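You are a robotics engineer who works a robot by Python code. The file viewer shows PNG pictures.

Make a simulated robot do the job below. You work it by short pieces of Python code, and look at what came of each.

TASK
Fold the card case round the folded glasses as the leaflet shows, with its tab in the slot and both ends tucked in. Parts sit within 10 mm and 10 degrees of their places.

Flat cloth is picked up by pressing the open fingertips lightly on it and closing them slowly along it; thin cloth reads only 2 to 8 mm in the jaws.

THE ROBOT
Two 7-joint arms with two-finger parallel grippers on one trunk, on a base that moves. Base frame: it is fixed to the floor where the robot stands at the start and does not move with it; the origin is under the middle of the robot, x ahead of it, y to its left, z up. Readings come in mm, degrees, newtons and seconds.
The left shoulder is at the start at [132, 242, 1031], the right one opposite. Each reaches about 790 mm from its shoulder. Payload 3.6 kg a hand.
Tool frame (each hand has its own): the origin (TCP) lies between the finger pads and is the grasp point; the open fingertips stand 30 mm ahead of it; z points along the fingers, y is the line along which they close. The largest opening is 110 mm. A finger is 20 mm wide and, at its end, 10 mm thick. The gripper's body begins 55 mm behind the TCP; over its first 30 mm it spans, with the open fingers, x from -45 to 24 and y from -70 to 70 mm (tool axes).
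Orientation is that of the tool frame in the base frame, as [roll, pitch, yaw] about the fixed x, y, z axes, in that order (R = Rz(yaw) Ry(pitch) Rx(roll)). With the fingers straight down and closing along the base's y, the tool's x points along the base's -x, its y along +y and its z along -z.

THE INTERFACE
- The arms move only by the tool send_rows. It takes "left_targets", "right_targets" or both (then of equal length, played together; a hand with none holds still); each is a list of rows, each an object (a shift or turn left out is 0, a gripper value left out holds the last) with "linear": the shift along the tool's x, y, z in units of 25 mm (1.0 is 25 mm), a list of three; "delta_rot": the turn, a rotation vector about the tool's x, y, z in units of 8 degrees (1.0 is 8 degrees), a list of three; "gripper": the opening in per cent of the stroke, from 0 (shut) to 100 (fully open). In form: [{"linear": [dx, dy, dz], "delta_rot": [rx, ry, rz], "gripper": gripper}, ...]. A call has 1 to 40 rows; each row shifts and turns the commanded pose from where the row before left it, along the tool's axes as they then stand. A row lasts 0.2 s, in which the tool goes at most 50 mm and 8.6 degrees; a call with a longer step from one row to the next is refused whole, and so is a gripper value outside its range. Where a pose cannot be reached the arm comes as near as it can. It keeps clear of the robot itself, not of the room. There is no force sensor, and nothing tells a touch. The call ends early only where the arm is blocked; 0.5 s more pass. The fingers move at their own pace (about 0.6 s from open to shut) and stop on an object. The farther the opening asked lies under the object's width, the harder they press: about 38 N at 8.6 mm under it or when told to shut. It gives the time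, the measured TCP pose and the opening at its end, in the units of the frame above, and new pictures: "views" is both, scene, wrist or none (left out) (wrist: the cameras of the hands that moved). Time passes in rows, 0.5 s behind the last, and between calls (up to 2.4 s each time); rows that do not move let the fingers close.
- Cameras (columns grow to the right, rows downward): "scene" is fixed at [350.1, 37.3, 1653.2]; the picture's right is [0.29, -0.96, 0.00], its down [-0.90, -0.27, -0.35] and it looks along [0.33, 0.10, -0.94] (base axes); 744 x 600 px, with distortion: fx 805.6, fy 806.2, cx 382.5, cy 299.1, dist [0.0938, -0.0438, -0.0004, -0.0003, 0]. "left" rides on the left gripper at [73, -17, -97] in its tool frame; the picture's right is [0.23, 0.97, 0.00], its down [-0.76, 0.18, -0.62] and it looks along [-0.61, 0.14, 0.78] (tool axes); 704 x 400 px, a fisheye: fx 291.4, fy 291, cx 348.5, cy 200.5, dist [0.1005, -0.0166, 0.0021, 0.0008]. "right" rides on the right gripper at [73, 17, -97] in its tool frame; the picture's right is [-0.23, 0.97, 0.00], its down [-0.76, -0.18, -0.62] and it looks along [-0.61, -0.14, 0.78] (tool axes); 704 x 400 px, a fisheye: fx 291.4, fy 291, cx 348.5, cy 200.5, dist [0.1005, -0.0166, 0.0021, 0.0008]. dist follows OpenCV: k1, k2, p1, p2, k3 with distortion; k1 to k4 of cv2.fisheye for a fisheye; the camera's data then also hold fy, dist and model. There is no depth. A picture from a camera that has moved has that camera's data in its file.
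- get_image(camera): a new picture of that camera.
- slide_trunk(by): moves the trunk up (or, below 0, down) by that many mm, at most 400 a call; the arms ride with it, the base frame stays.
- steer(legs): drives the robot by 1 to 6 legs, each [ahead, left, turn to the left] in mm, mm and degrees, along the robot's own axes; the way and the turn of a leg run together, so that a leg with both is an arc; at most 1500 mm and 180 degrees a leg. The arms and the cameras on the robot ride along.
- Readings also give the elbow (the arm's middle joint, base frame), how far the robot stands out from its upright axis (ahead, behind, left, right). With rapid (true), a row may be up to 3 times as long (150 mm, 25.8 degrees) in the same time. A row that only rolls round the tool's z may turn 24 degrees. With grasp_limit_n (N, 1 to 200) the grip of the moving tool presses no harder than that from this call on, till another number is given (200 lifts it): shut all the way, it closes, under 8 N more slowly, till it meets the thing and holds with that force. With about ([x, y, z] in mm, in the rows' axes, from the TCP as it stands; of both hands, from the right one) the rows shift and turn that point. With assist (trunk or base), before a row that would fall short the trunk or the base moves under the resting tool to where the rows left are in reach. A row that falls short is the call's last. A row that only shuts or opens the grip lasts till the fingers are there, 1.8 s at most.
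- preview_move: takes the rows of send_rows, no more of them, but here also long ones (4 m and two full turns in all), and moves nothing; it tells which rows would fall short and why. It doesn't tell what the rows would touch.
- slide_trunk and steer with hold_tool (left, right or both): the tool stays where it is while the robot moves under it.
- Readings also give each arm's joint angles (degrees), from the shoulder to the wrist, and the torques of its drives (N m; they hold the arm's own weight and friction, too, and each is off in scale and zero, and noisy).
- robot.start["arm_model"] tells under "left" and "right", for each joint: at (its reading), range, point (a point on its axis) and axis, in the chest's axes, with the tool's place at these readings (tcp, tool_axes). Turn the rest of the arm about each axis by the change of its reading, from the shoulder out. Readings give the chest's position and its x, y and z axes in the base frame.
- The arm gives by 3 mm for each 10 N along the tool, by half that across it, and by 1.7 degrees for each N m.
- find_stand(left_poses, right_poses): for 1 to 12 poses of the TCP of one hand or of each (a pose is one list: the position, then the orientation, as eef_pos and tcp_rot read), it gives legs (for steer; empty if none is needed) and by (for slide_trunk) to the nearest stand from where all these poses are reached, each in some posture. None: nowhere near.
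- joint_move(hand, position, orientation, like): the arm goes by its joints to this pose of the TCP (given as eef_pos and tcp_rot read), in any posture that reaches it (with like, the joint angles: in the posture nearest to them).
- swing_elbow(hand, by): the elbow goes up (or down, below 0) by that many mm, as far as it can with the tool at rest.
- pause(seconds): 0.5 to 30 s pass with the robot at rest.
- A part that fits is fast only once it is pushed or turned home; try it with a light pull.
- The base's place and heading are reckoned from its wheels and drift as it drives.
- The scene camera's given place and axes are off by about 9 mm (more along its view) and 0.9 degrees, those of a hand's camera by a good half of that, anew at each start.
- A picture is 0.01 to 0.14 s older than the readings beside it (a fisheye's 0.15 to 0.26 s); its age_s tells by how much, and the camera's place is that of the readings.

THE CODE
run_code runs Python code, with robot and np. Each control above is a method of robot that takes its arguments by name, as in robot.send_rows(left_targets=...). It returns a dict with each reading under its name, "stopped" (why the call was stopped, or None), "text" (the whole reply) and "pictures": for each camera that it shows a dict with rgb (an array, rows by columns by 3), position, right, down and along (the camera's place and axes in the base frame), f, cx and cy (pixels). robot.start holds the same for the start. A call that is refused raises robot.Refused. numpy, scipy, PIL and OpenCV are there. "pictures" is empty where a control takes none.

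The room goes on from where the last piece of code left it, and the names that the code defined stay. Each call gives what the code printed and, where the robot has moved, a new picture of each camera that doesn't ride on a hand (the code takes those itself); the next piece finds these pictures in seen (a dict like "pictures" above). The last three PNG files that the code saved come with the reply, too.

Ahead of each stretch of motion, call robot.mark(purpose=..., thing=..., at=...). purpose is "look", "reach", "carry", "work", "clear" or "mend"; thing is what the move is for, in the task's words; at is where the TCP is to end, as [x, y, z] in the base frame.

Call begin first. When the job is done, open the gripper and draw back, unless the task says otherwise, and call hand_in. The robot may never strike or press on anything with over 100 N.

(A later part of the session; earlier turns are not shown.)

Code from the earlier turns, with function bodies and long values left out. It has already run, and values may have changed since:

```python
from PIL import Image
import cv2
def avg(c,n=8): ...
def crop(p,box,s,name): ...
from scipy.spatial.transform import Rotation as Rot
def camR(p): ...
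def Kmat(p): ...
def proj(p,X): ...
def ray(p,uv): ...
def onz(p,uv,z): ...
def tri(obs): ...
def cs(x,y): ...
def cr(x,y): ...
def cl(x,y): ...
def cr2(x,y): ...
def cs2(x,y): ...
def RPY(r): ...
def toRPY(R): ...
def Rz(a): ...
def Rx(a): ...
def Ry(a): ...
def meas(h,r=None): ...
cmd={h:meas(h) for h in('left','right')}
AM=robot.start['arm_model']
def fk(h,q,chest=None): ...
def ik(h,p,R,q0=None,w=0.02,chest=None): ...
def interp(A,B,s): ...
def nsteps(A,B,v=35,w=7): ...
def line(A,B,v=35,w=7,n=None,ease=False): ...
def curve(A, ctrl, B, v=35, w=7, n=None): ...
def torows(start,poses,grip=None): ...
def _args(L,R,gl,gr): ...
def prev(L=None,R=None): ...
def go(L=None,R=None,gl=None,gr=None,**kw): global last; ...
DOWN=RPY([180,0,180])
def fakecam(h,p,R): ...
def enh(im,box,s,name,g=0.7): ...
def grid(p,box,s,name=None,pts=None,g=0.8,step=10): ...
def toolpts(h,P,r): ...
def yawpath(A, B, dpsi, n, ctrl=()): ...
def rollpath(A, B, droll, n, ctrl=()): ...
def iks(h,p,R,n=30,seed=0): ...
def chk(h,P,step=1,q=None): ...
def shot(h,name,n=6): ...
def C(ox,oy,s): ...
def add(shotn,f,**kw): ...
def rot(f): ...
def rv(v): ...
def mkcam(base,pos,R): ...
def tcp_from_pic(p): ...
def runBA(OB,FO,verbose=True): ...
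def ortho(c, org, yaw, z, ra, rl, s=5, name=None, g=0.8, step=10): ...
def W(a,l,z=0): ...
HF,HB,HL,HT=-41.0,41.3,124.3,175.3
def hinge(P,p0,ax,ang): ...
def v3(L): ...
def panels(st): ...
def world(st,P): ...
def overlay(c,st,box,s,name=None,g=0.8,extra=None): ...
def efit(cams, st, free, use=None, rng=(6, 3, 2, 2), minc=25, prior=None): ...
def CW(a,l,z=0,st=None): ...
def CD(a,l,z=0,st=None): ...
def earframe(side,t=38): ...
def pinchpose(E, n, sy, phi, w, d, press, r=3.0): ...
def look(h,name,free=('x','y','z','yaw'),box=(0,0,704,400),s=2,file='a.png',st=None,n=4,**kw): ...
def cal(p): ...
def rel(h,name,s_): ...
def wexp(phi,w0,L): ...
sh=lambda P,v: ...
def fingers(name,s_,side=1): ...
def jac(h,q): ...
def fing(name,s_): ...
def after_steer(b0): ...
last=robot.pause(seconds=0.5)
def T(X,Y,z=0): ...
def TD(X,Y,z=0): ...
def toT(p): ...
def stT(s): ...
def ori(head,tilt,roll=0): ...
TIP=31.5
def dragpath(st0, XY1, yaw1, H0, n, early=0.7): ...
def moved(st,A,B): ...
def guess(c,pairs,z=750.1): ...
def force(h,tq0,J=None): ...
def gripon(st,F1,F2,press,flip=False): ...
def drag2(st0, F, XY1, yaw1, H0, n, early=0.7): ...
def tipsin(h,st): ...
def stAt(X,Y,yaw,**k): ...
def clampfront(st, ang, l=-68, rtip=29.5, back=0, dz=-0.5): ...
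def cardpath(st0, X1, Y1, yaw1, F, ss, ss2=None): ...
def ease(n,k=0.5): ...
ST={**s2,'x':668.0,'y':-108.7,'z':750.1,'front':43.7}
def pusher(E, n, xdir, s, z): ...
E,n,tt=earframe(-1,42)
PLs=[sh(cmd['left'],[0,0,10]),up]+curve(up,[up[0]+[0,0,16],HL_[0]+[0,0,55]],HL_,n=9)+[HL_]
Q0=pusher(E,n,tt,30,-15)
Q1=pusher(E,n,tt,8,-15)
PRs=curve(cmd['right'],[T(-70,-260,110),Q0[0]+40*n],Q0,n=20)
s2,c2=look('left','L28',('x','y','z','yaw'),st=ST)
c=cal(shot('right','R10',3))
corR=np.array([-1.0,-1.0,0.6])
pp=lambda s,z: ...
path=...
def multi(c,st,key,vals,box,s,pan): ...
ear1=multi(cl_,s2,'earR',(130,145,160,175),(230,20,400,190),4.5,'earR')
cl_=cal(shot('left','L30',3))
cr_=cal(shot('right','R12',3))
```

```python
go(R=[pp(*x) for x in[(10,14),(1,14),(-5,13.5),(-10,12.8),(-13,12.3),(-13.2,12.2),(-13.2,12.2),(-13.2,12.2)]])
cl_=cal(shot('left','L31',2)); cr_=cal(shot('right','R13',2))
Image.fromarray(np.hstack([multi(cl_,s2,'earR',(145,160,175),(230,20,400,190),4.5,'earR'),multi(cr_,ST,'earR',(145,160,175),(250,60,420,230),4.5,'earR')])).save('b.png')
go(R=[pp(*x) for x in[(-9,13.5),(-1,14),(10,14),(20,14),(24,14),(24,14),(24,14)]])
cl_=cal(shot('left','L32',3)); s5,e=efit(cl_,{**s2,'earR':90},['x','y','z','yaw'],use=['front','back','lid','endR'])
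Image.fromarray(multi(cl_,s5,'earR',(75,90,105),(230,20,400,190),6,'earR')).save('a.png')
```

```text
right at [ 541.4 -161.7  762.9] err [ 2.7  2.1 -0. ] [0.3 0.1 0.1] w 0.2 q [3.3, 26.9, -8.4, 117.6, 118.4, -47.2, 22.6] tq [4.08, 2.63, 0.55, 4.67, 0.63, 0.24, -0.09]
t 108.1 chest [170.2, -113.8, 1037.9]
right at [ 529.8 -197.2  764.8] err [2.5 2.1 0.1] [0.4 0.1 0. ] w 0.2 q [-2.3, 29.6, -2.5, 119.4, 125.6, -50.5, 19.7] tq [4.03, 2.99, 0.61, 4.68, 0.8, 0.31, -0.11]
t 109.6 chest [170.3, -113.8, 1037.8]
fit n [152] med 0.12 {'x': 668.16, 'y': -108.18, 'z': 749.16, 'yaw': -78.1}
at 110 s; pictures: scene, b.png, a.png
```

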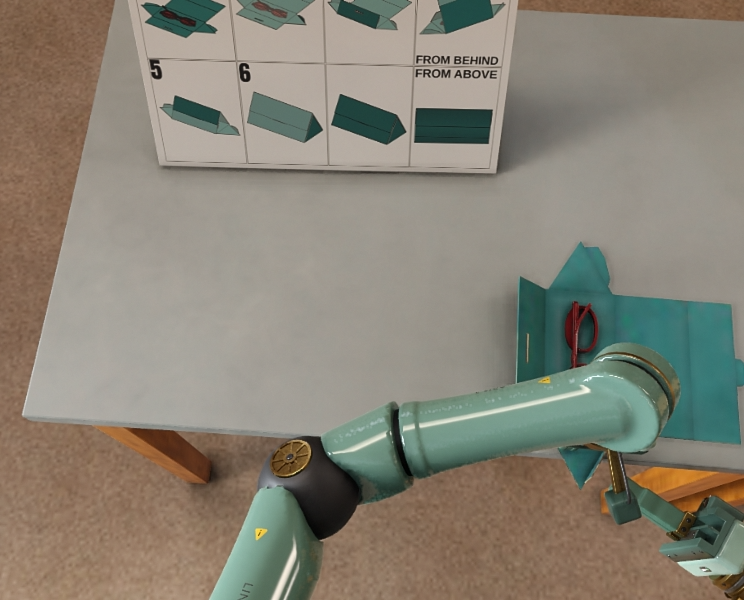

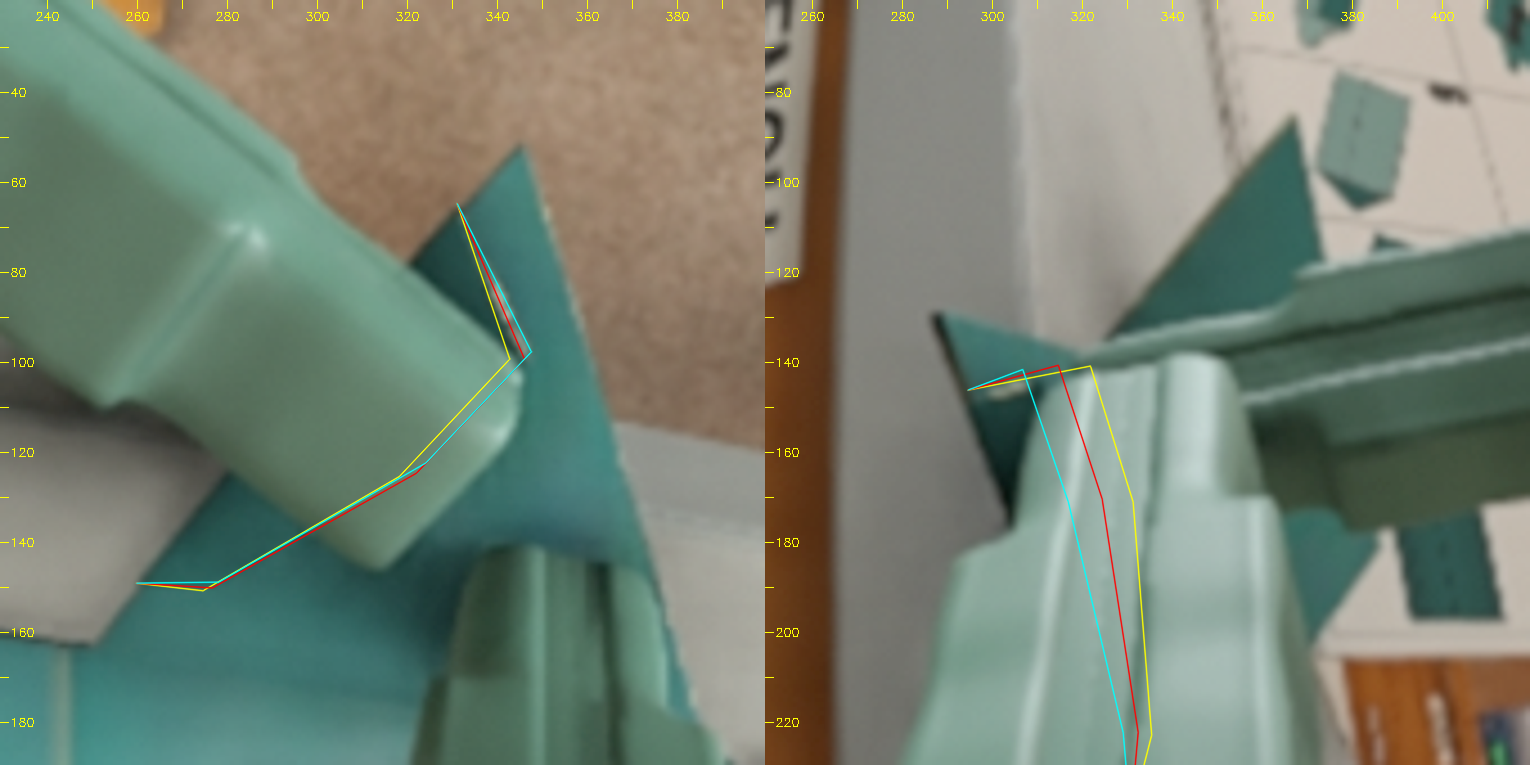

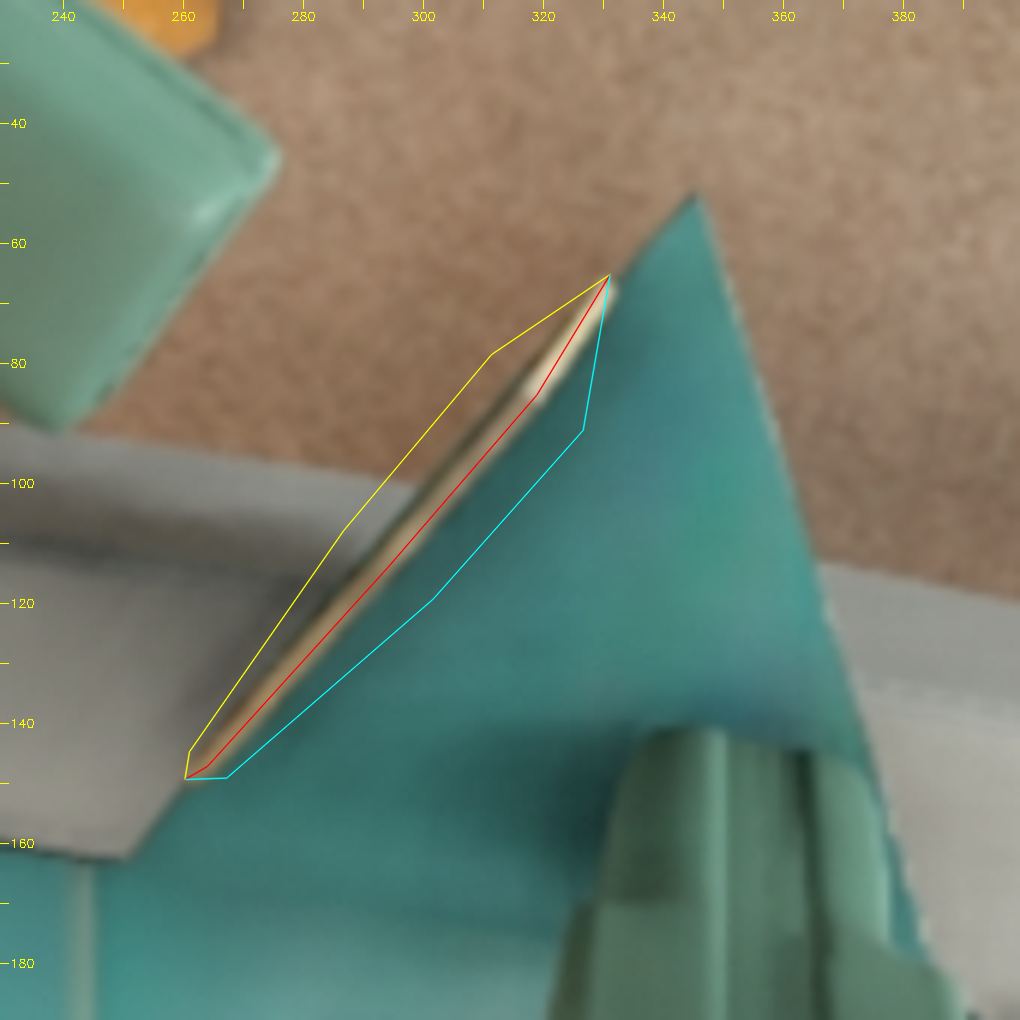

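```python
ST={**s5,'z':750.1,'earR':89,'front':43.7}
c=cal(shot('scene','S8',3)); sS,e=efit(c,ST,['x','y','yaw','front'])
C1=sh(clampfront(ST,43.7,l=-65),[0,1.3,1.2]); C0=sh(clampfront(ST,43.7,l=-65,back=32),[0,1.3,1.2])
up=sh(cmd['left'],[0,0,14])
PLs=[up]+curve(up,[up[0]+TD(5,15,50),C0[0]-C0[1][:,2]*15+[0,0,15]],C0,n=11)+line(C0,C1,n=3,ease=True)+[C1]
print([(Rz(-ST['yaw'])@(p+30*R[:,2]-CW(0,0))).round().tolist() for p,R in PLs])
sT=stAt(106,10,-135); Et=CW(HT,0,0,sT); nt=CD(1,0,0,sT); xt=CD(0,-1,0,sT)
Q0=sh(pusher(Et,nt,xt,45,-17),corR)
sts=cardpath(ST,106,10,-135,(-41,-65),ease(16))
prev(L=PLs+[clampfront(s,43.7,l=-65) for s in sts],R=line(cmd['right'],Q0,n=5))
print(toT(Q0[0]),toT(cmd['right'][0]))
```

```text
fit n [293] med 0.16 {'x': 667.74, 'y': -108.77, 'yaw': -78.13, 'front': 44.09}
[[-15.0, -98.0, 12.0], [-16.0, -97.0, 19.0], [-19.0, -96.0, 27.0], [-24.0, -93.0, 35.0], [-32.0, -90.0, 43.0], [-42.0, -86.0, 49.0], [-53.0, -81.0, 54.0], [-64.0, -77.0, 56.0], [-75.0, -72.0, 56.0], [-83.0, -68.0, 54.0], [-88.0, -66.0, 49.0], [-87.0, -65.0, 43.0], [-80.0, -65.0, 37.0], [-70.0, -65.0, 28.0], [-64.0, -65.0, 21.0], [-64.0, -65.0, 21.0]]
every row is in reach
[ -72.19 -167.74  -16.4 ] [ -45.53 -158.79   14.6 ]
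at 110 s; pictures: scene
```

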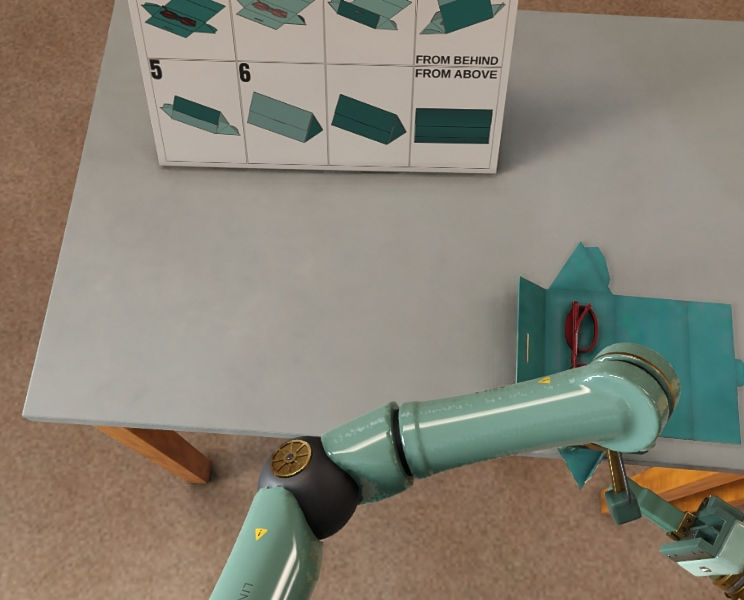

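```python
Q0=sh(pusher(Et,nt,xt,70,-17),corR)
robot.mark(purpose='reach',thing='slot flap of the card case',at=C1[0].tolist())
go(L=PLs,R=curve(cmd['right'],[cmd['right'][0]-cmd['right'][1][:,2]*40],Q0,n=10),gl=[None]*3+[22]+[None]*9+[12,8],grasp_limit_n=7)
L33=shot('left','L33',2); s6,e=efit(cal(L33),ST,['x','y','z','yaw']); fing('L33',s6)
go(L=[C1],gl=[0],grasp_limit_n=7)
robot.mark(purpose='carry',thing='card case',at=clampfront(sts[-1],43.7,l=-65)[0].tolist())
go(L=[sh(clampfront(s,43.7,l=-65),[0,1.3,1.6]) for s in sts]+[sh(clampfront(sts[-1],43.7,l=-65),[0,1.3,1.2])],grasp_limit_n=25)
c=cal(shot('scene','S9',3)); sS,e=efit(c,{**ST,**sts[-1]},['x','y','yaw'],rng=(8,4,2,2)); print(stT(sS))
ortho(c,(sS['x'],sS['y']),sS['yaw'],753,(-95,190),(-160,160),4,'a.png');
```

```text
left at [585.3 -38.4 790.6] err [-1.9 -0.3 -1.3] [ 0.1 -0.3 -0. ] w 9.8 q [52.6, 7.6, -31.7, 98.3, 97.0, -108.8, 83.3] tq [13.3, -2.32, 2.71, 5.14, 0.55, 0.66, 0.05]
right at [ 490.8 -234.4  732.9] err [ 0.8  0.7 -0.8] [0.2 0.2 0.1] w 0.2 q [-19.0, 18.1, 5.8, 123.4, 124.6, -46.4, 6.7] tq [-0.02, 1.5, -0.27, 5.06, 0.75, 0.08, -0.1]
t 114.0 chest [170.7, -113.8, 1037.7]
fit n [225] med 0.12 {'x': 667.74, 'y': -107.83, 'z': 751.46, 'yaw': -78.28}
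pad corners in card frame [[-60.1, -54.4, 23.5], [-60.0, -74.4, 23.4], [-66.9, -54.4, 16.5], [-66.8, -74.4, 16.3]]
left at [585.7 -39.8 791.5] err [-1.5 -1.7 -0.4] [-0.1 -0.2 -0. ] w 1.0 q [52.8, 7.6, -31.7, 98.0, 97.2, -108.7, 83.2] tq [11.73, -2.07, 2.62, 4.17, 0.14, 0.22, -0.04]
t 114.6 chest [170.4, -113.9, 1037.8]
left at [626.1 104.4 792. ] err [-1.4 -1.5  0.1] [-0.1 -0.   0.1] w 0.9 q [82.3, 9.6, -40.5, 41.6, 146.8, -150.4, 46.5] tq [15.6, -0.08, 2.22, 3.56, -0.14, -0.09, -0.05]
t 118.2 chest [171.0, -113.4, 1038.0]
fit n [375] med 0.24 {'x': 636.55, 'y': -1.2, 'yaw': -122.27}
(array([104.8,  10.2,   0. ]), np.float64(-135.07))
at 118 s; pictures: scene, a.png
```

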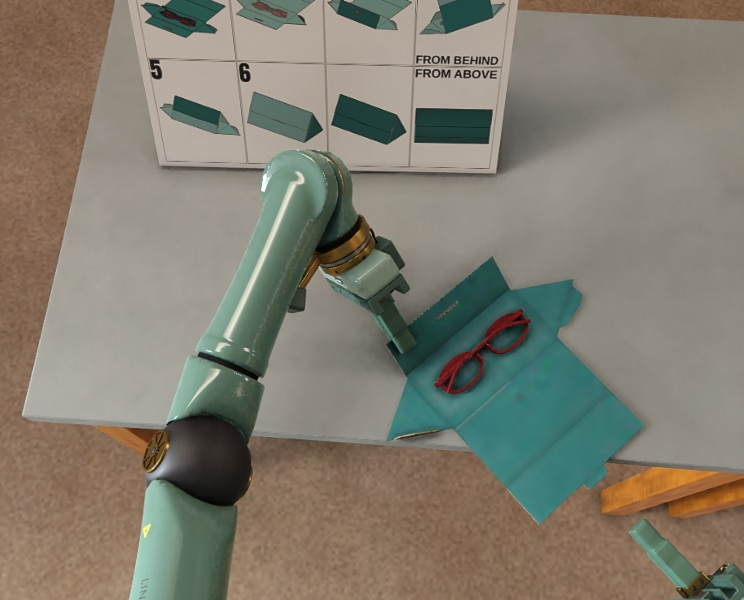

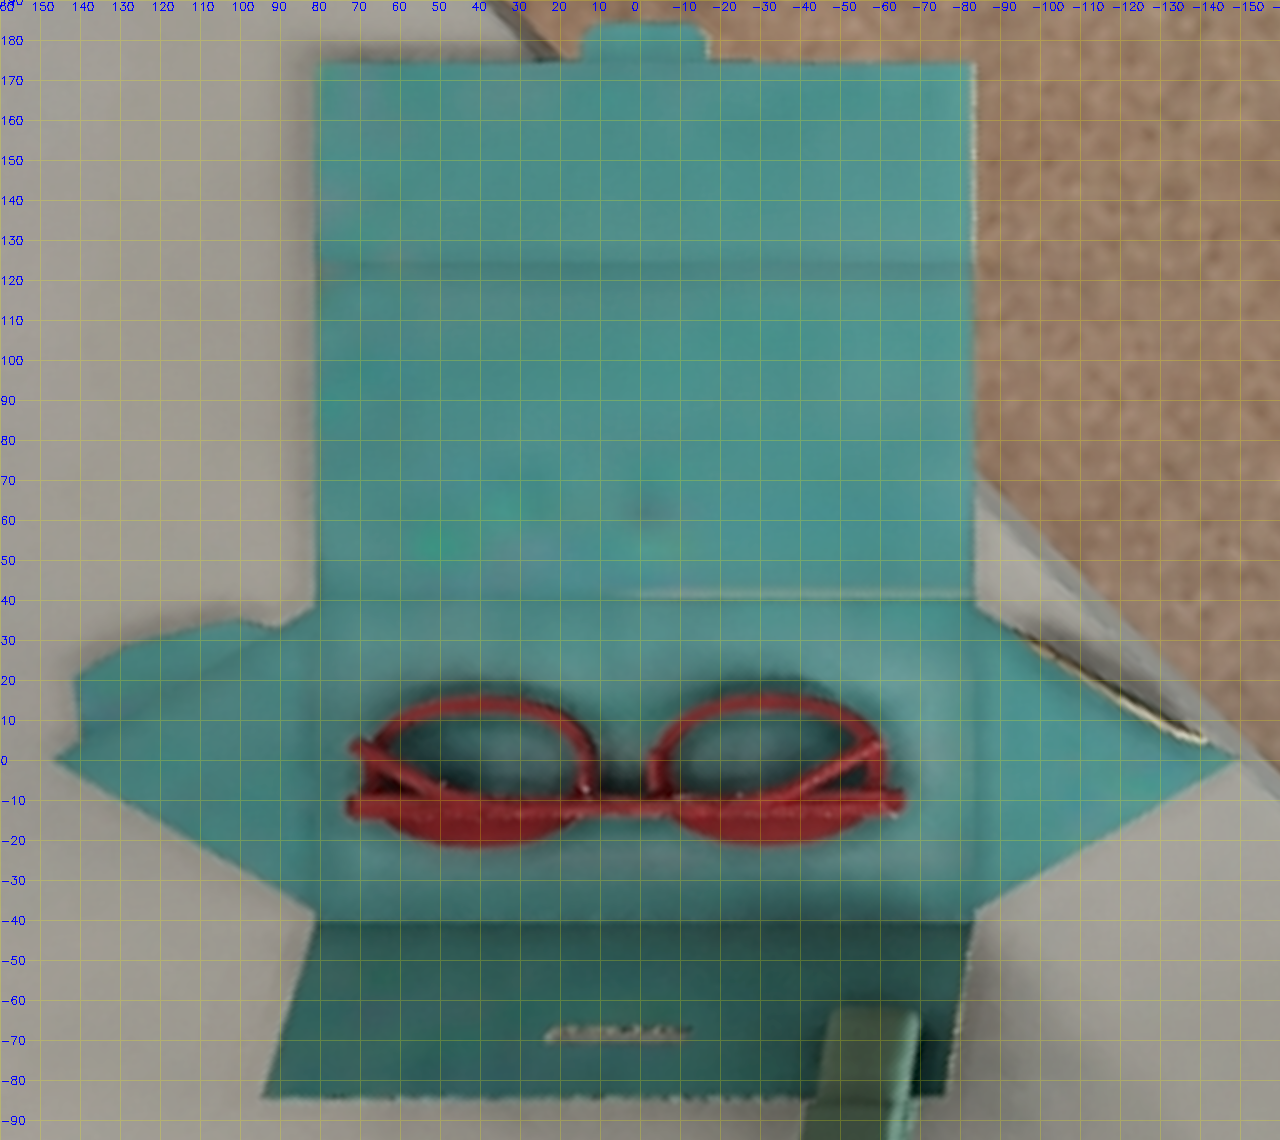

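```python
ST={**sS,'z':750.1}
Rv=Rz(ST['yaw']+90)@DOWN
HL_=(CW(149,29,TIP+1.0-5.0)+[0,1.2,0],Rv)
b1=sh(cmd['left'],-cmd['left'][1][:,2]*15); b2=sh(cmd['left'],-cmd['left'][1][:,2]*32)
PLs=[cmd['left'],b1,b2]+curve(b2,[b2[0]+[0,0,60],HL_[0]+[0,0,110]],HL_,n=14)+[HL_]
print([(Rz(-ST['yaw'])@(p+30*R[:,2]-CW(0,0))).round().tolist() for p,R in PLs])
Et=CW(HT,0); nt=CD(1,0); xt=CD(0,-1); corR=np.array([-1.2,-1.0,0.5])
pp=lambda s,z: sh(pusher(Et,nt,xt,s,z),corR)
PRs=[cmd['right']]*10+line(cmd['right'],pp(18,-15),n=6,ease=True)
prev(L=PLs,R=PRs+[pp(4,-15),pp(-10,12)])
robot.mark(purpose='reach',thing='tab of the card case',at=pp(18,-15)[0].tolist())
go(L=PLs+[HL_],R=PRs,gl=[14]+[None]*8+[0],grasp_limit_n=20)
s2,c2=look('left','L34',('x','y','z','yaw'),st=ST,use=['lid','tab','back','endL','endR']); fing('L34',s2)
c=cal(shot('right','R14',3)); overlay(c,ST,(250,30,500,280),4,'b.png');
```

```text
[[-64.0, -65.0, 21.0], [-75.0, -65.0, 31.0], [-87.0, -65.0, 43.0], [-84.0, -63.0, 55.0], [-72.0, -59.0, 66.0], [-55.0, -52.0, 74.0], [-34.0, -44.0, 79.0], [-10.0, -35.0, 82.0], [15.0, -25.0, 83.0], [42.0, -15.0, 81.0], [67.0, -4.0, 77.0], [92.0, 5.0, 69.0], [114.0, 14.0, 58.0], [131.0, 21.0, 44.0], [143.0, 26.0, 28.0], [148.0, 28.0, 11.0], [148.0, 28.0, -2.0], [148.0, 28.0, -2.0]]
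every row is in reach
left at [ 579.7 -142.5  780.9] err [-1.8 -1.   3.3] [-0.2 -0.3  0.4] w 0.1 q [84.8, -12.3, -71.8, 70.5, 105.7, -128.2, 76.5] tq [10.82, -3.42, 2.68, 2.49, 0.36, 0.38, 0.06]
right at [ 517.4 -188.   734.7] err [ 1.3  3.  -0.9] [ 0.4  0.2 -0.1] w 0.2 q [-10.9, 17.2, -2.3, 121.8, 112.5, -39.0, 12.2] tq [1.05, 1.85, -0.6, 5.51, 0.67, 0.18, -0.09]
t 122.4 chest [171.0, -112.3, 1038.7]
fit n [97] med 0.2 {'x': 636.29, 'y': -0.59, 'z': 749.82, 'yaw': -121.93}
pad corners in card frame [[148.7, 38.0, 2.4], [148.7, 18.0, 2.2], [148.6, 38.0, 2.4], [148.6, 18.0, 2.2]]
at 122 s; pictures: scene, a.png, b.png
```

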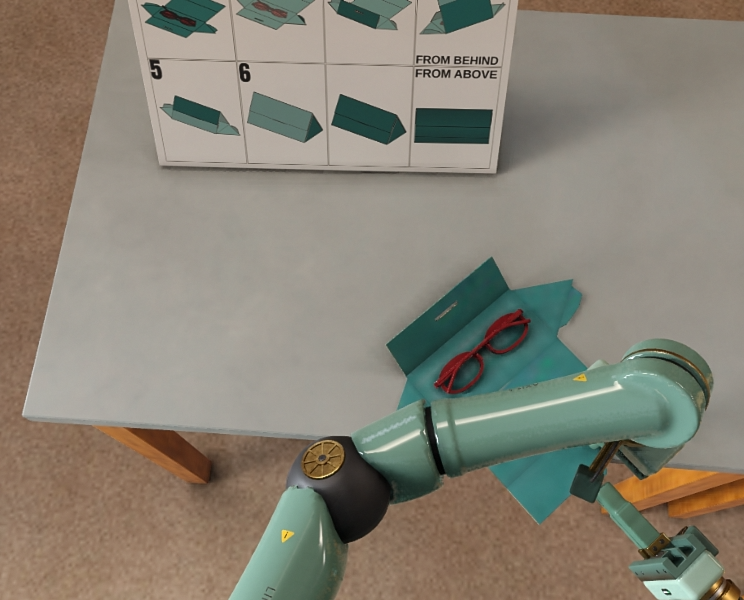

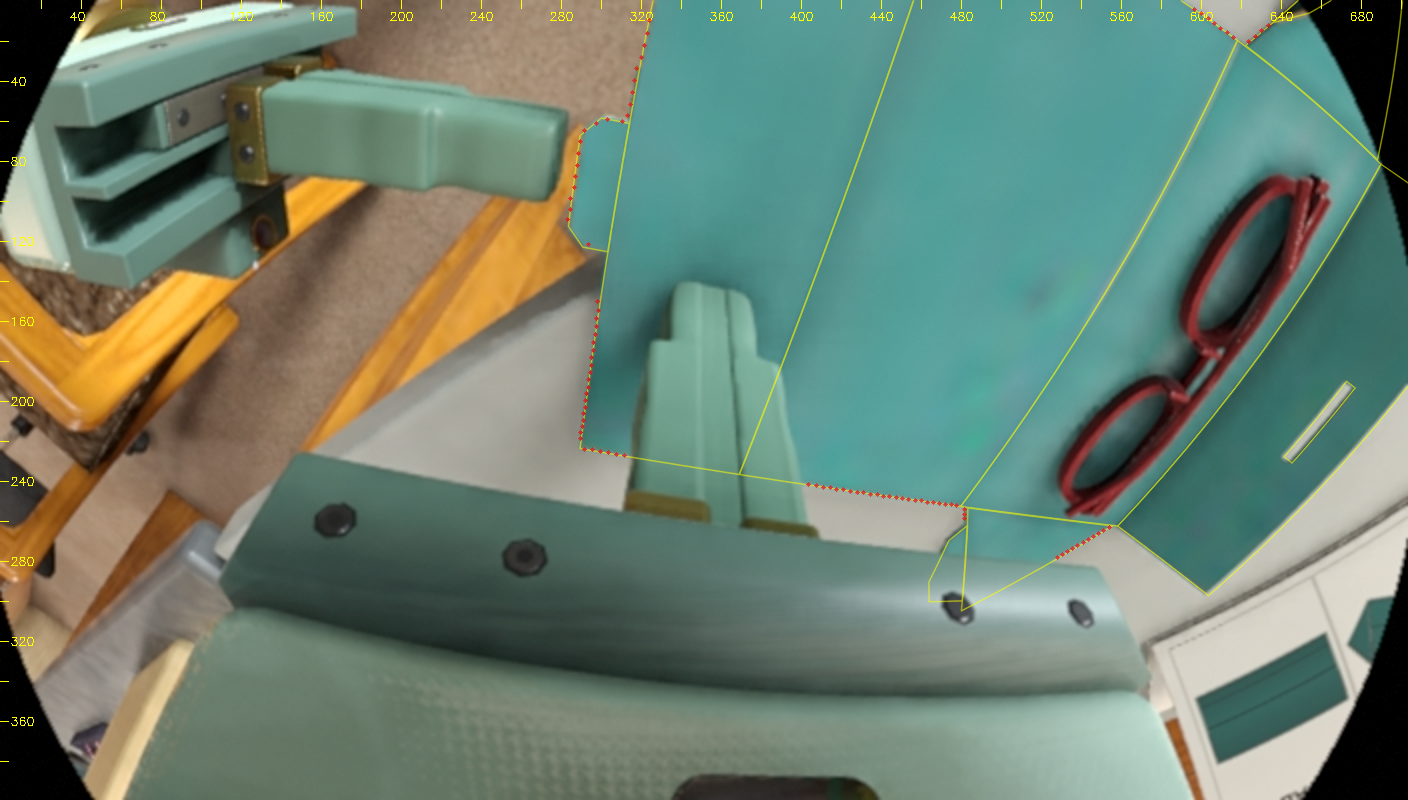

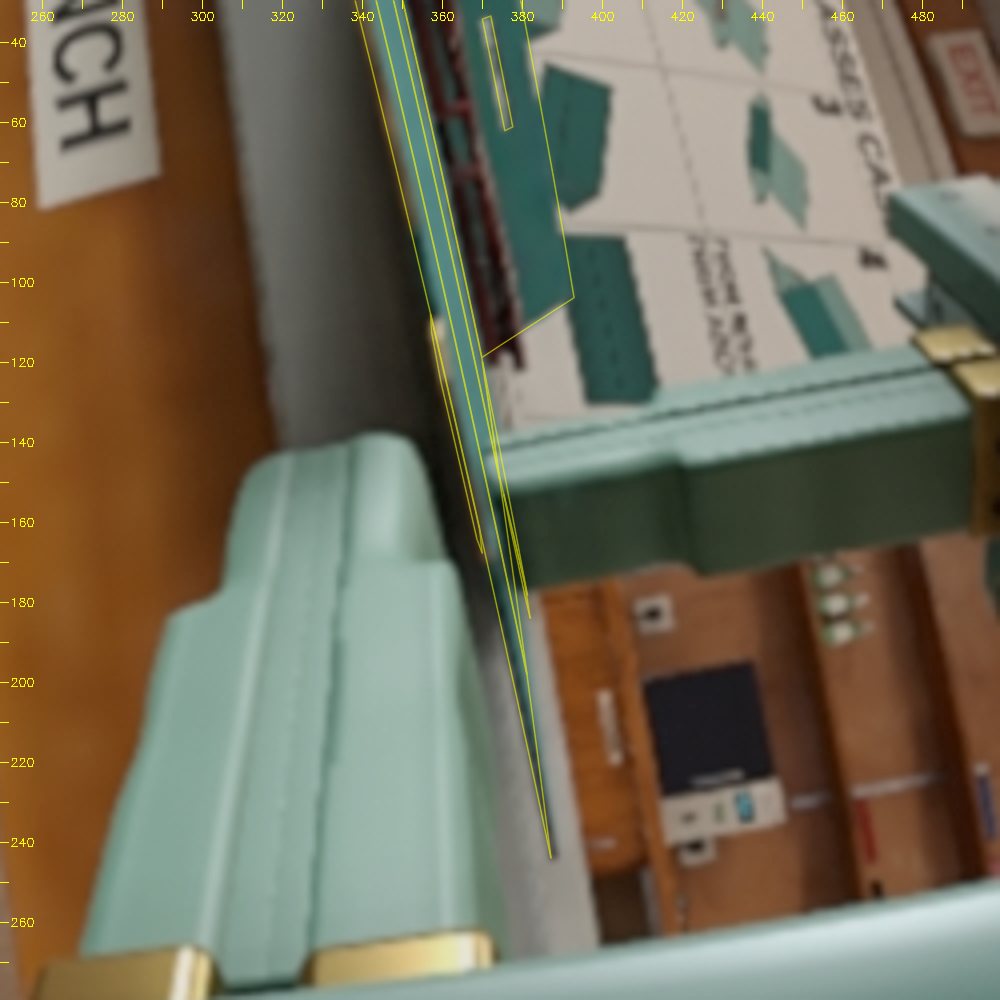

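```python
corR=np.array([-1.6,-2.3,0.7])
path=[(10,-15),(5,-13),(4,-9),(3,-4),(2.5,1),(2.2,6),(2,11),(1,13.8),(-2.5,13.6),(-6,13),(-10,12.4),(-12,12.2),(-12,12.2),(-12,12.2)]
robot.mark(purpose='work',thing='tab of the card case',at=pp(-12,12.2)[0].tolist())
go(R=[pp(*x) for x in path])
cl_=cal(shot('left','L35',2)); cr_=cal(shot('right','R15',2))
Image.fromarray(np.hstack([multi(cl_,s2,'tab',(145,160,175),(240,20,400,190),4.5,'tab'),multi(cr_,ST,'tab',(145,160,175),(250,60,420,230),4.5,'tab')])).save('b.png')
go(R=[pp(*x) for x in[(-8,13.3),(-1,14),(9,14),(20,14),(25,14),(25,14),(25,14)]])
cl_=cal(shot('left','L36',3)); s5,e=efit(cl_,{**s2,'tab':90},['x','y','z','yaw'],use=['back','lid','endL','endR'])
cr_=cal(shot('right','R16',3))
Image.fromarray(np.hstack([multi(cl_,s5,'tab',(70,90,110),(260,35,360,155),7,'tab'),multi(cr_,ST,'tab',(70,90,110),(275,70,375,190),7,'tab')])).save('a.png')
```

```text
right at [ 532.5 -164.7  764.1] err [0.8 2.2 1.1] [ 0.2  0.2 -0.2] w 0.2 q [-5.9, 18.8, -6.5, 125.4, 98.6, -34.1, 25.8] tq [1.99, 1.26, -0.59, 5.28, 0.54, 0.29, -0.09]
t 125.3 chest [171.5, -112.9, 1039.2]
right at [ 513.1 -196.1  765.7] err [1.1 2.1 0.9] [ 0.3  0.1 -0.1] w 0.2 q [-12.7, 20.8, -1.1, 128.3, 108.1, -36.2, 19.5] tq [1.57, 1.27, -0.4, 5.17, 0.63, 0.29, -0.09]
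t 126.8 chest [171.6, -112.8, 1039.2]
fit n [83] med 0.16 {'x': 636.15, 'y': -0.73, 'z': 749.9, 'yaw': -121.85}
at 127 s; pictures: scene, b.png, a.png
```

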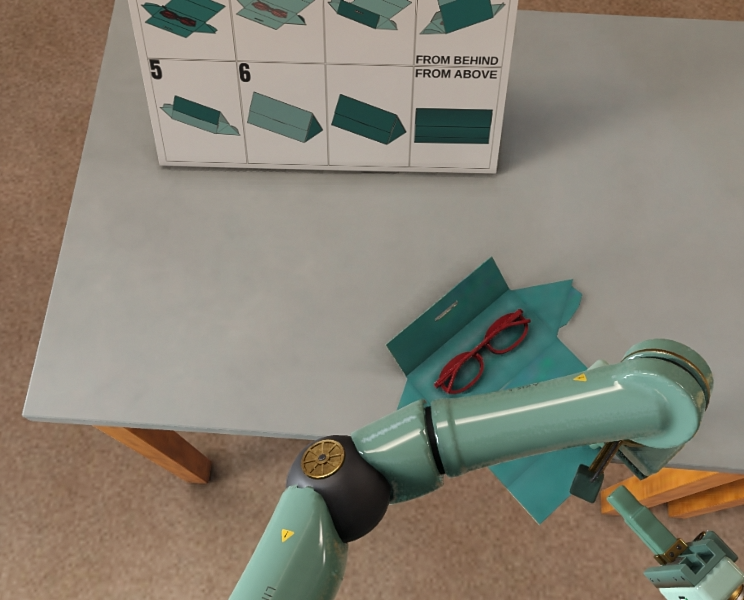

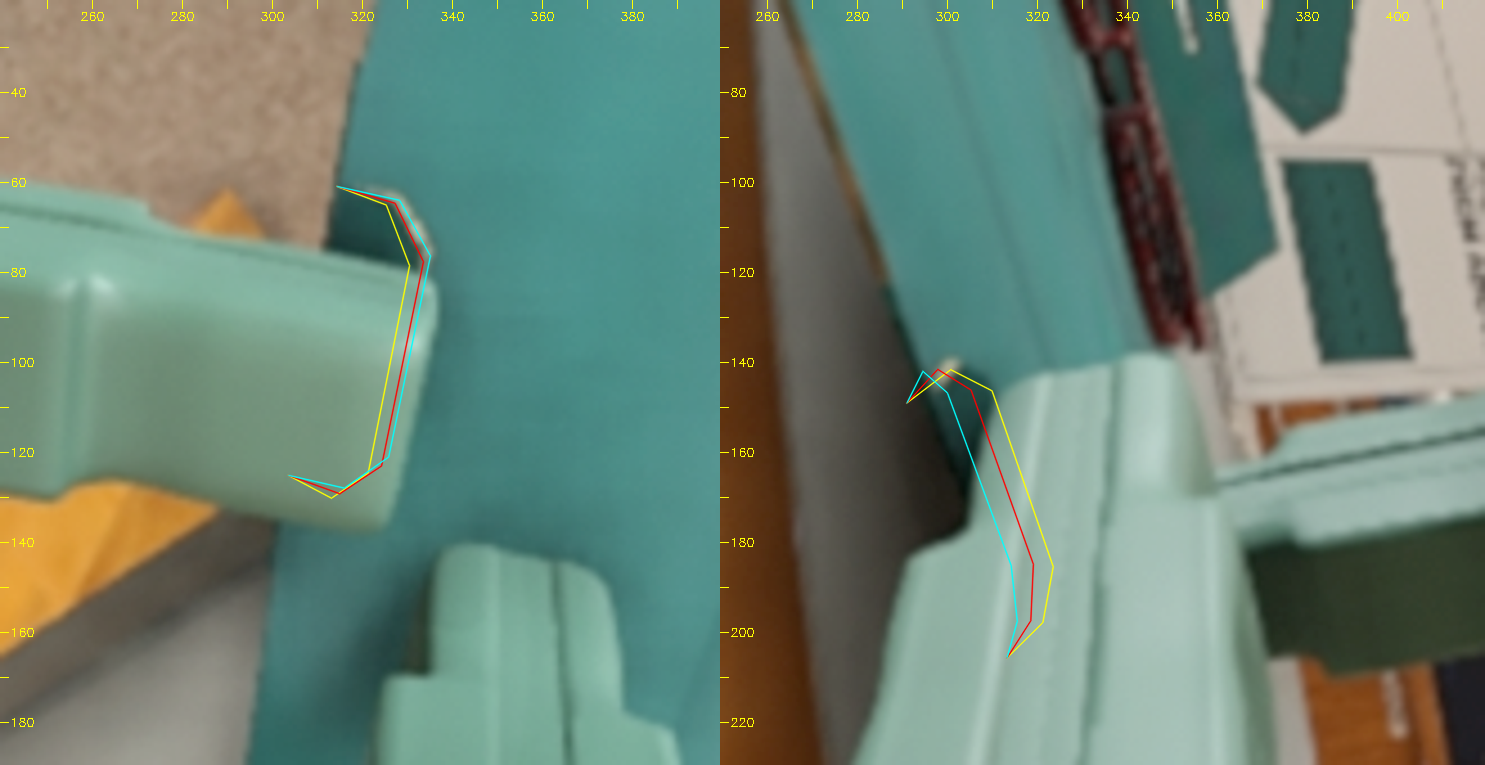

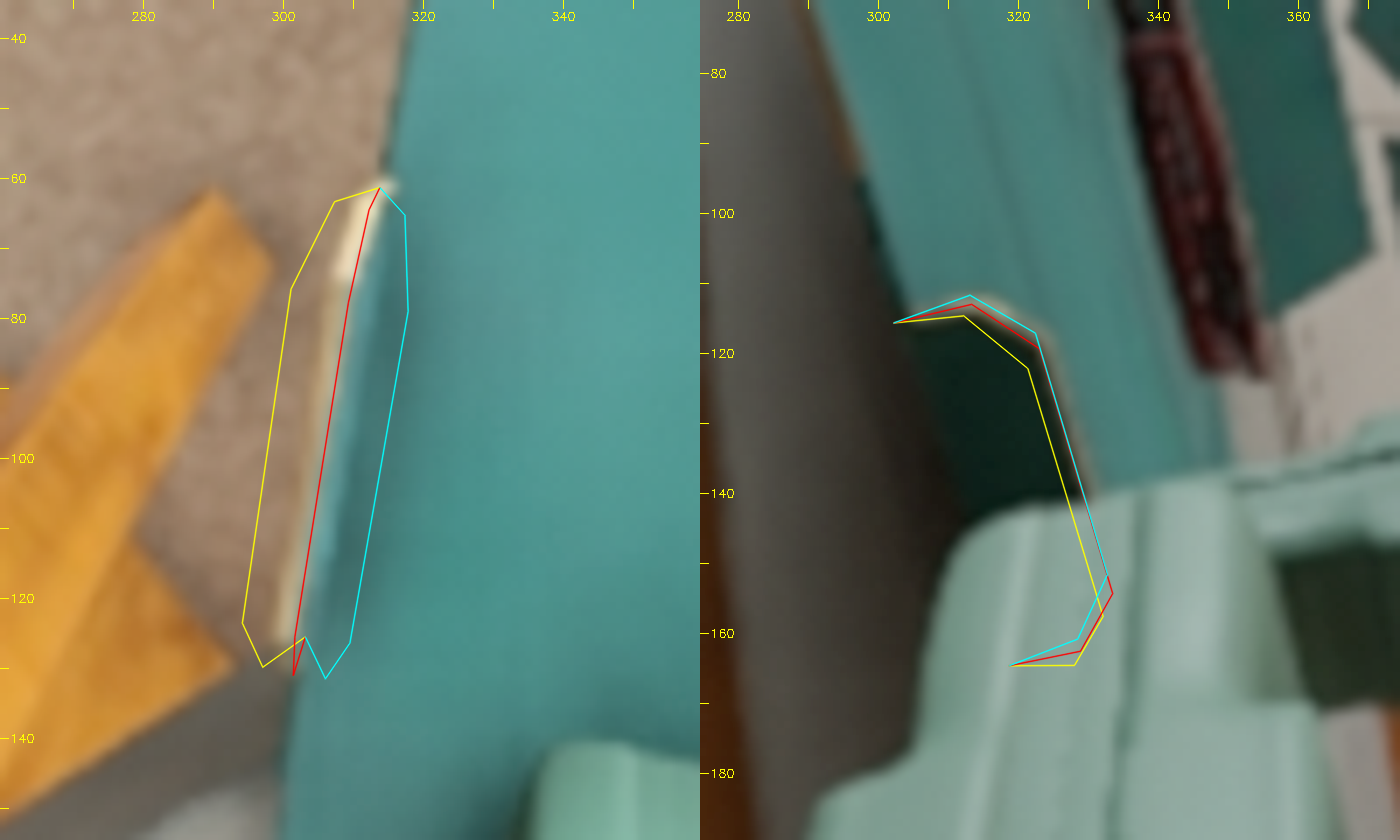

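```python
ST={**ST,'tab':85,'x':636.4,'y':-1.0,'yaw':-122.1}
sC=stAt(60.5,-10,-270)
def sideclamp(st,ang,r=19.5,depth=14,dz=-0.45):
    # level hand from the +l end on the slot flap; camera toward the flap's free edge
    f=np.radians(ang); x=CD(-np.cos(f),0,np.sin(f),st); z=CD(0,-1,0,st)
    return CW(HF,82.5-depth+30,dz,st)+r*x,np.c_[x,np.cross(z,x),z]
def triclamp(st,back=0):
    x=CD(-1,0,0,st); z=CD(0,-1,0,st); return CW(-19,91+30+back,-0.45,st),np.c_[x,np.cross(z,x),z]
C1=sh(clampfront(ST,43.7,l=-65),[1.3,1.3,1.2]); C0=sh(clampfront(ST,43.7,l=-65,back=32),[1.3,1.3,1.2])
up=sh(cmd['left'],[0,0,14])
PLs=[up]+curve(up,[up[0]+[0,0,90],C0[0]+[0,0,55]],C0,n=14)+line(C0,C1,n=3,ease=True)+[C1]
print([(Rz(-ST['yaw'])@(p+30*R[:,2]-CW(0,0))).round().tolist() for p,R in PLs])
N=36; ss=ease(N,0.4); sts=cardpath(ST,60.5,-10,-270,(0,0),ss,ss**2)
angs=43.7+(88-43.7)*np.minimum(1,ease(N,0.2)*3.2)
PB=[clampfront(s,a,l=-65) for s,a in zip(sts,angs)]
print(max(np.degrees(Rot.from_matrix(a[1].T@b[1]).magnitude()) for a,b in zip(PB[:-1],PB[1:])))
prev(L=PLs[::2]+PB[::2])
WR=(T(-150,-190,10),triclamp(sC)[1]); WR=(WR[0],Rz(20)@WR[1])
for nm,Pp in(('wait',WR),('tri',triclamp(sC)),('s44',sideclamp(sC,44)),('s120',sideclamp(sC,120))):
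    print(nm,[(round(m),q.round().tolist()) for m,q in iks('right',*Pp,n=10)[:4]])
print(last['right_joint angles'],cmd['right'][1].round(2),triclamp(sC)[1].round(2))
```

```text
[[148.0, 28.0, 12.0], [147.0, 27.0, 25.0], [140.0, 25.0, 39.0], [127.0, 19.0, 53.0], [109.0, 12.0, 63.0], [87.0, 3.0, 71.0], [63.0, -6.0, 76.0], [38.0, -16.0, 79.0], [13.0, -26.0, 80.0], [-12.0, -35.0, 79.0], [-35.0, -44.0, 76.0], [-55.0, -52.0, 71.0], [-72.0, -58.0, 64.0], [-83.0, -63.0, 55.0], [-87.0, -65.0, 43.0], [-81.0, -65.0, 37.0], [-71.0, -65.0, 28.0], [-64.0, -65.0, 21.0], [-64.0, -65.0, 21.0]]
5.835204891833404
every row is in reach
wait [(7, [16.0, 67.0, -82.0, 137.0, -71.0, -79.0, 44.0]), (7, [9.0, 67.0, -75.0, 137.0, -73.0, -75.0, 43.0]), (2, [71.0, 55.0, -145.0, 137.0, 55.0, 119.0, 162.0]), (2, [-19.0, 58.0, -41.0, 137.0, 65.0, 56.0, -170.0])]
tri [(28, [40.0, 20.0, -91.0, 116.0, -31.0, -115.0, 33.0]), (28, [1.0, 8.0, -52.0, 116.0, -75.0, -60.0, 4.0]), (18, [-12.0, -5.0, -40.0, 116.0, -95.0, -38.0, 1.0]), (2, [66.0, 14.0, -118.0, 116.0, 58.0, 162.0, 117.0])]
s44 [(22, [48.0, 27.0, -95.0, 122.0, -22.0, -119.0, -6.0]), (22, [34.0, 27.0, -80.0, 122.0, -38.0, -101.0, -20.0]), (22, [63.0, 24.0, -110.0, 122.0, 72.0, 140.0, 88.0]), (22, [6.0, 15.0, -51.0, 122.0, -64.0, -63.0, -43.0])]
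s120 [(25, [44.0, 23.0, -90.0, 119.0, -27.0, -114.0, -88.0]), (25, [54.0, 22.0, -100.0, 119.0, 76.0, 128.0, 13.0]), (25, [27.0, 21.0, -74.0, 119.0, -45.0, -93.0, -104.0]), (25, [17.0, 17.0, -64.0, 119.0, -55.0, -79.0, -112.0])]
[-12.7, 20.8, -1.1, 128.3, 108.1, -36.2, 19.5] [[-0.85  0.    0.53]
 [ 0.53  0.    0.85]
 [ 0.    1.   -0.  ]] [[ 0.22  0.    0.98]
 [-0.98  0.    0.22]
 [ 0.   -1.    0.  ]]
at 127 s; pictures: scene
```

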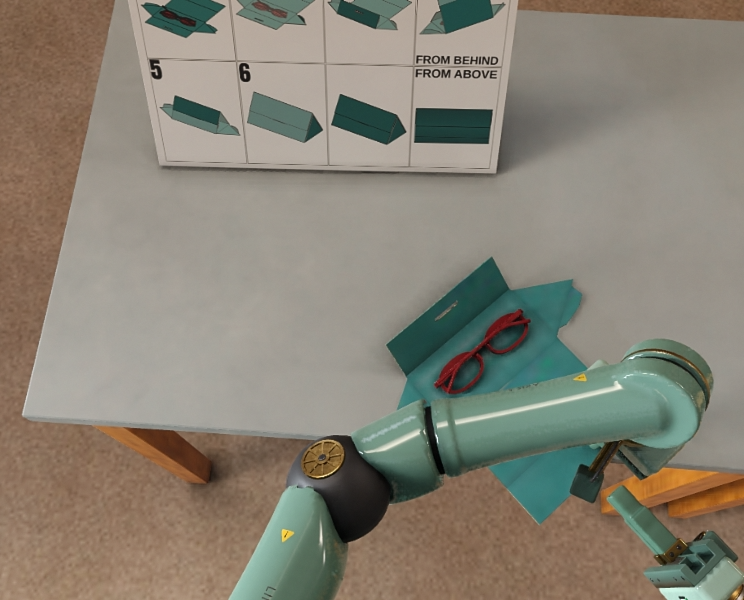

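```python
print(ST); print(sC); print(cmd)
p=robot.get_image(camera='scene')
from PIL import Image
Image.fromarray(p['pictures']['scene']['rgb']).save('scene.png')
```

```text
{'x': 636.4, 'y': -1.0, 'z': 750.1, 'yaw': -122.1, 'front': 43.7, 'earR': 89, 'tab': 85}
{'x': np.float64(597.7755531268153), 'y': np.float64(-30.688339364737146), 'z': np.float64(750.1), 'yaw': -257.2}
{'left': (array([ 581.51, -141.47,  777.6 ]), array([[-0.85,  0.53,  0.  ],
       [ 0.53,  0.85,  0.  ],
       [ 0.  ,  0.  , -1.  ]])), 'right': (array([ 511.97, -198.22,  764.8 ]), array([[-0.85,  0.  ,  0.53],
       [ 0.53,  0.  ,  0.85],
       [ 0.  ,  1.  , -0.  ]]))}
at 127 s; pictures: scene.png
```

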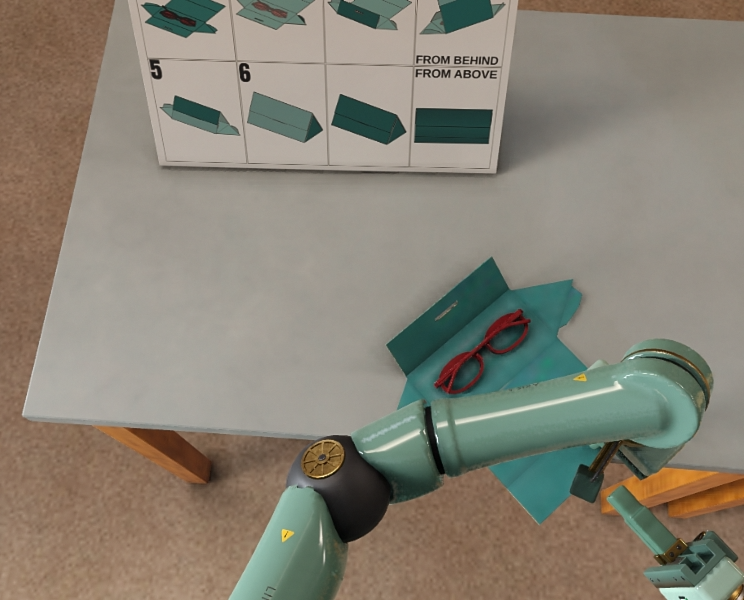

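```python
print(len(PLs),len(PB))
for p,R in PLs: print(toT(p).round(1),np.round(toRPY(R),1))
print('--')
for (p,R),s in list(zip(PB,sts))[::3]: print(toT(p).round(1),np.round(toRPY(R),1), {k:round(float(v),1) for k,v in s.items()})
print(AM['right']['range'])
```

```text
19 36
[  20.1 -114.4   41.5] [180.    0.  147.7]
[  21.  -112.5   54.6] [-178.1    0.   147.7]
[  24.6 -104.8   69.3] [-175.5    0.   147.7]
[ 31.4 -90.3  82.6] [-172.5    0.   147.8]
[ 40.5 -70.9  92.8] [-169.     0.   147.8]
[ 51.2 -47.9 100.1] [-165.2    0.   147.8]
[ 62.9 -22.9 104.7] [-161.1    0.   147.8]
[ 75.1   3.3 106.9] [-156.8    0.   147.8]
[ 87.4  29.5 106.8] [-152.6    0.   147.8]
[ 99.3  54.8 104.7] [-148.5    0.   147.8]
[110.3  78.4 100.6] [-144.7    0.   147.9]
[120.1  99.3  94.6] [-141.2    0.   147.9]
[128.2 116.6  86.5] [-138.2    0.   147.9]
[133.9 128.8  76. ] [-135.6    0.   147.9]
[135.9 133.2  63.9] [-133.7    0.   147.9]
[131.1 128.4  57.5] [-133.7    0.   147.9]
[124.3 121.5  48.3] [-133.7    0.   147.9]
[119.6 116.8  41.8] [-133.7    0.   147.9]
[119.6 116.8  41.8] [-133.7    0.   147.9]
--
[120.6 113.5  42.9] [-136.9    0.   145.5] {'x': 636.4, 'y': -1.0, 'z': 750.1, 'yaw': -124.5}
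[128.1 105.3  49.5] [-147.2    0.   137.3] {'x': 636.2, 'y': -1.2, 'z': 750.1, 'yaw': -132.7}
[134.1  95.2  54.8] [-158.3    0.   127.3] {'x': 635.5, 'y': -1.7, 'z': 750.1, 'yaw': -142.7}
[137.5  84.   58.1] [-170.3    0.   115.7] {'x': 634.2, 'y': -2.7, 'z': 750.1, 'yaw': -154.3}
[142.7  73.3  59. ] [-178.    0.  103.] {'x': 632.1, 'y': -4.3, 'z': 750.1, 'yaw': -167.0}
[153.3  60.   59. ] [-178.     0.    89.5] {'x': 629.2, 'y': -6.5, 'z': 750.1, 'yaw': -180.5}
[160.1  42.9  59. ] [-178.     0.    75.7] {'x': 625.4, 'y': -9.5, 'z': 750.1, 'yaw': -194.3}
[161.9  23.4  59. ] [-178.     0.    62.1] {'x': 620.8, 'y': -13.0, 'z': 750.1, 'yaw': -207.9}
[159.    3.2  59. ] [-178.     0.    49.1] {'x': 615.7, 'y': -16.9, 'z': 750.1, 'yaw': -220.9}
[152.  -15.8  59. ] [-178.     0.    37.1] {'x': 610.4, 'y': -21.0, 'z': 750.1, 'yaw': -232.9}
[142.5 -32.4  59. ] [-178.     0.    26.6] {'x': 605.3, 'y': -24.9, 'z': 750.1, 'yaw': -243.4}
[132.1 -45.9  59. ] [-178.     0.    17.7] {'x': 600.5, 'y': -28.6, 'z': 750.1, 'yaw': -252.3}
[[-66.0, 170.0], [-23.0, 147.0], [-147.0, 147.0], [2.0, 144.0], [-164.0, 164.0], [-164.0, 164.0], [-172.0, 172.0]]
at 127 s; pictures: none, as the robot has not moved
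```

```python
print(AM['right']['axis'],AM['right']['at'],AM['right']['tool_axes'],AM['right']['point'],AM['right']['tcp'])
print(last['text'])
A=cmd['right']
TC=triclamp(sC); print(toT(TC[0]))
for nm,W in (('w1',(T(-150,-190,20),None)),('w2',(T(-170,-120,0),None))):
    for head in (0,20,35):
        R=Rz(head)@TC[1]
        print(nm,head,[(round(m),q.round().tolist()) for m,q in iks('right',W[0],R,n=12)[:2]])
```

```text
[[0.0, -1.0, -0.0001], [0.8063, 0.0001, -0.5915], [0.516, -0.489, 0.7033], [-0.7671, 0.1015, 0.6334], [0.2297, 0.9654, 0.1236], [-0.3487, 0.6832, -0.6416], [0.3128, -0.0002, -0.9498]] [143.7, 29.27, -96.68, 105.46, -94.61, 113.24, -142.11] [[-0.9498, -0.0001, -0.3128], [-0.0001, 1.0, -0.0002], [0.3128, -0.0002, -0.9498]] [[19.3, -173.8, 0.1], [19.3, -241.8, 0.1], [67.6, -287.6, 65.9], [191.4, -369.1, 228.9], [230.0, -287.1, 262.6], [275.0, -98.1, 286.8], [292.2, -98.1, 234.6]] [334.4, -98.1, 106.3]
t: 126.8
left_eef_pos: [579.7, -142.6, 781.0]
left_tcp_rot: [179.9, 0.5, 148.1]
left_gripper_width: 0.1
left_joint angles: [84.9, -12.3, -71.8, 70.6, 105.8, -128.3, 76.6]
left_joint torques: [10.91, -3.79, 2.77, 2.09, 0.28, 0.34, 0.03]
left_elbow: [425.4, 99.1, 924.1]
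right_eef_pos: [513.1, -196.1, 765.7]
right_tcp_rot: [89.8, -0.2, 147.6]
right_gripper_width: 0.2
right_joint angles: [-12.7, 20.8, -1.1, 128.3, 108.1, -36.2, 19.5]
right_joint torques: [1.57, 1.27, -0.4, 5.17, 0.63, 0.29, -0.09]
right_elbow: [147.5, -479.9, 764.8]
right joints allow a turn about the tool's z of: [210.0, -180.0]
trunk travel left (down, up): [-151.0, 612.0]
robot x, y, heading: [58.8, -137.5, 12.7]
stands out: [562.0, 276.0, 305.0, 416.0]
chest position: [171.6, -112.8, 1039.2]
chest axes: [[0.9258, 0.2149, -0.3109], [-0.2261, 0.9741, -0.0001], [0.3028, 0.0704, 0.9505]]
[-60.5  -29.    -0.45]
w1 0 [(5, [38.0, 53.0, -108.0, 139.0, -40.0, -126.0, 51.0]), (5, [32.0, 54.0, -102.0, 139.0, -44.0, -120.0, 47.0])]
w1 20 [(5, [18.0, 68.0, -84.0, 139.0, -70.0, -80.0, 43.0]), (5, [10.0, 68.0, -75.0, 139.0, -72.0, -76.0, 42.0])]
w1 35 [(7, [41.0, 77.0, -104.0, 137.0, 62.0, 69.0, -163.0]), (7, [53.0, 76.0, -117.0, 137.0, 61.0, 73.0, -165.0])]
w2 0 [(14, [29.0, 37.0, -103.0, 130.0, -43.0, -126.0, 43.0]), (14, [29.0, 37.0, -103.0, 130.0, -43.0, -125.0, 43.0])]
w2 20 [(10, [45.0, 48.0, -118.0, 134.0, -52.0, -107.0, 43.0]), (10, [40.0, 49.0, -113.0, 134.0, -55.0, -102.0, 40.0])]
w2 35 [(9, [16.0, 61.0, -82.0, 135.0, -81.0, -60.0, 37.0]), (9, [16.0, 61.0, -81.0, 135.0, -81.0, -60.0, 37.0])]
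at 127 s; pictures: none, as the robot has not moved
```

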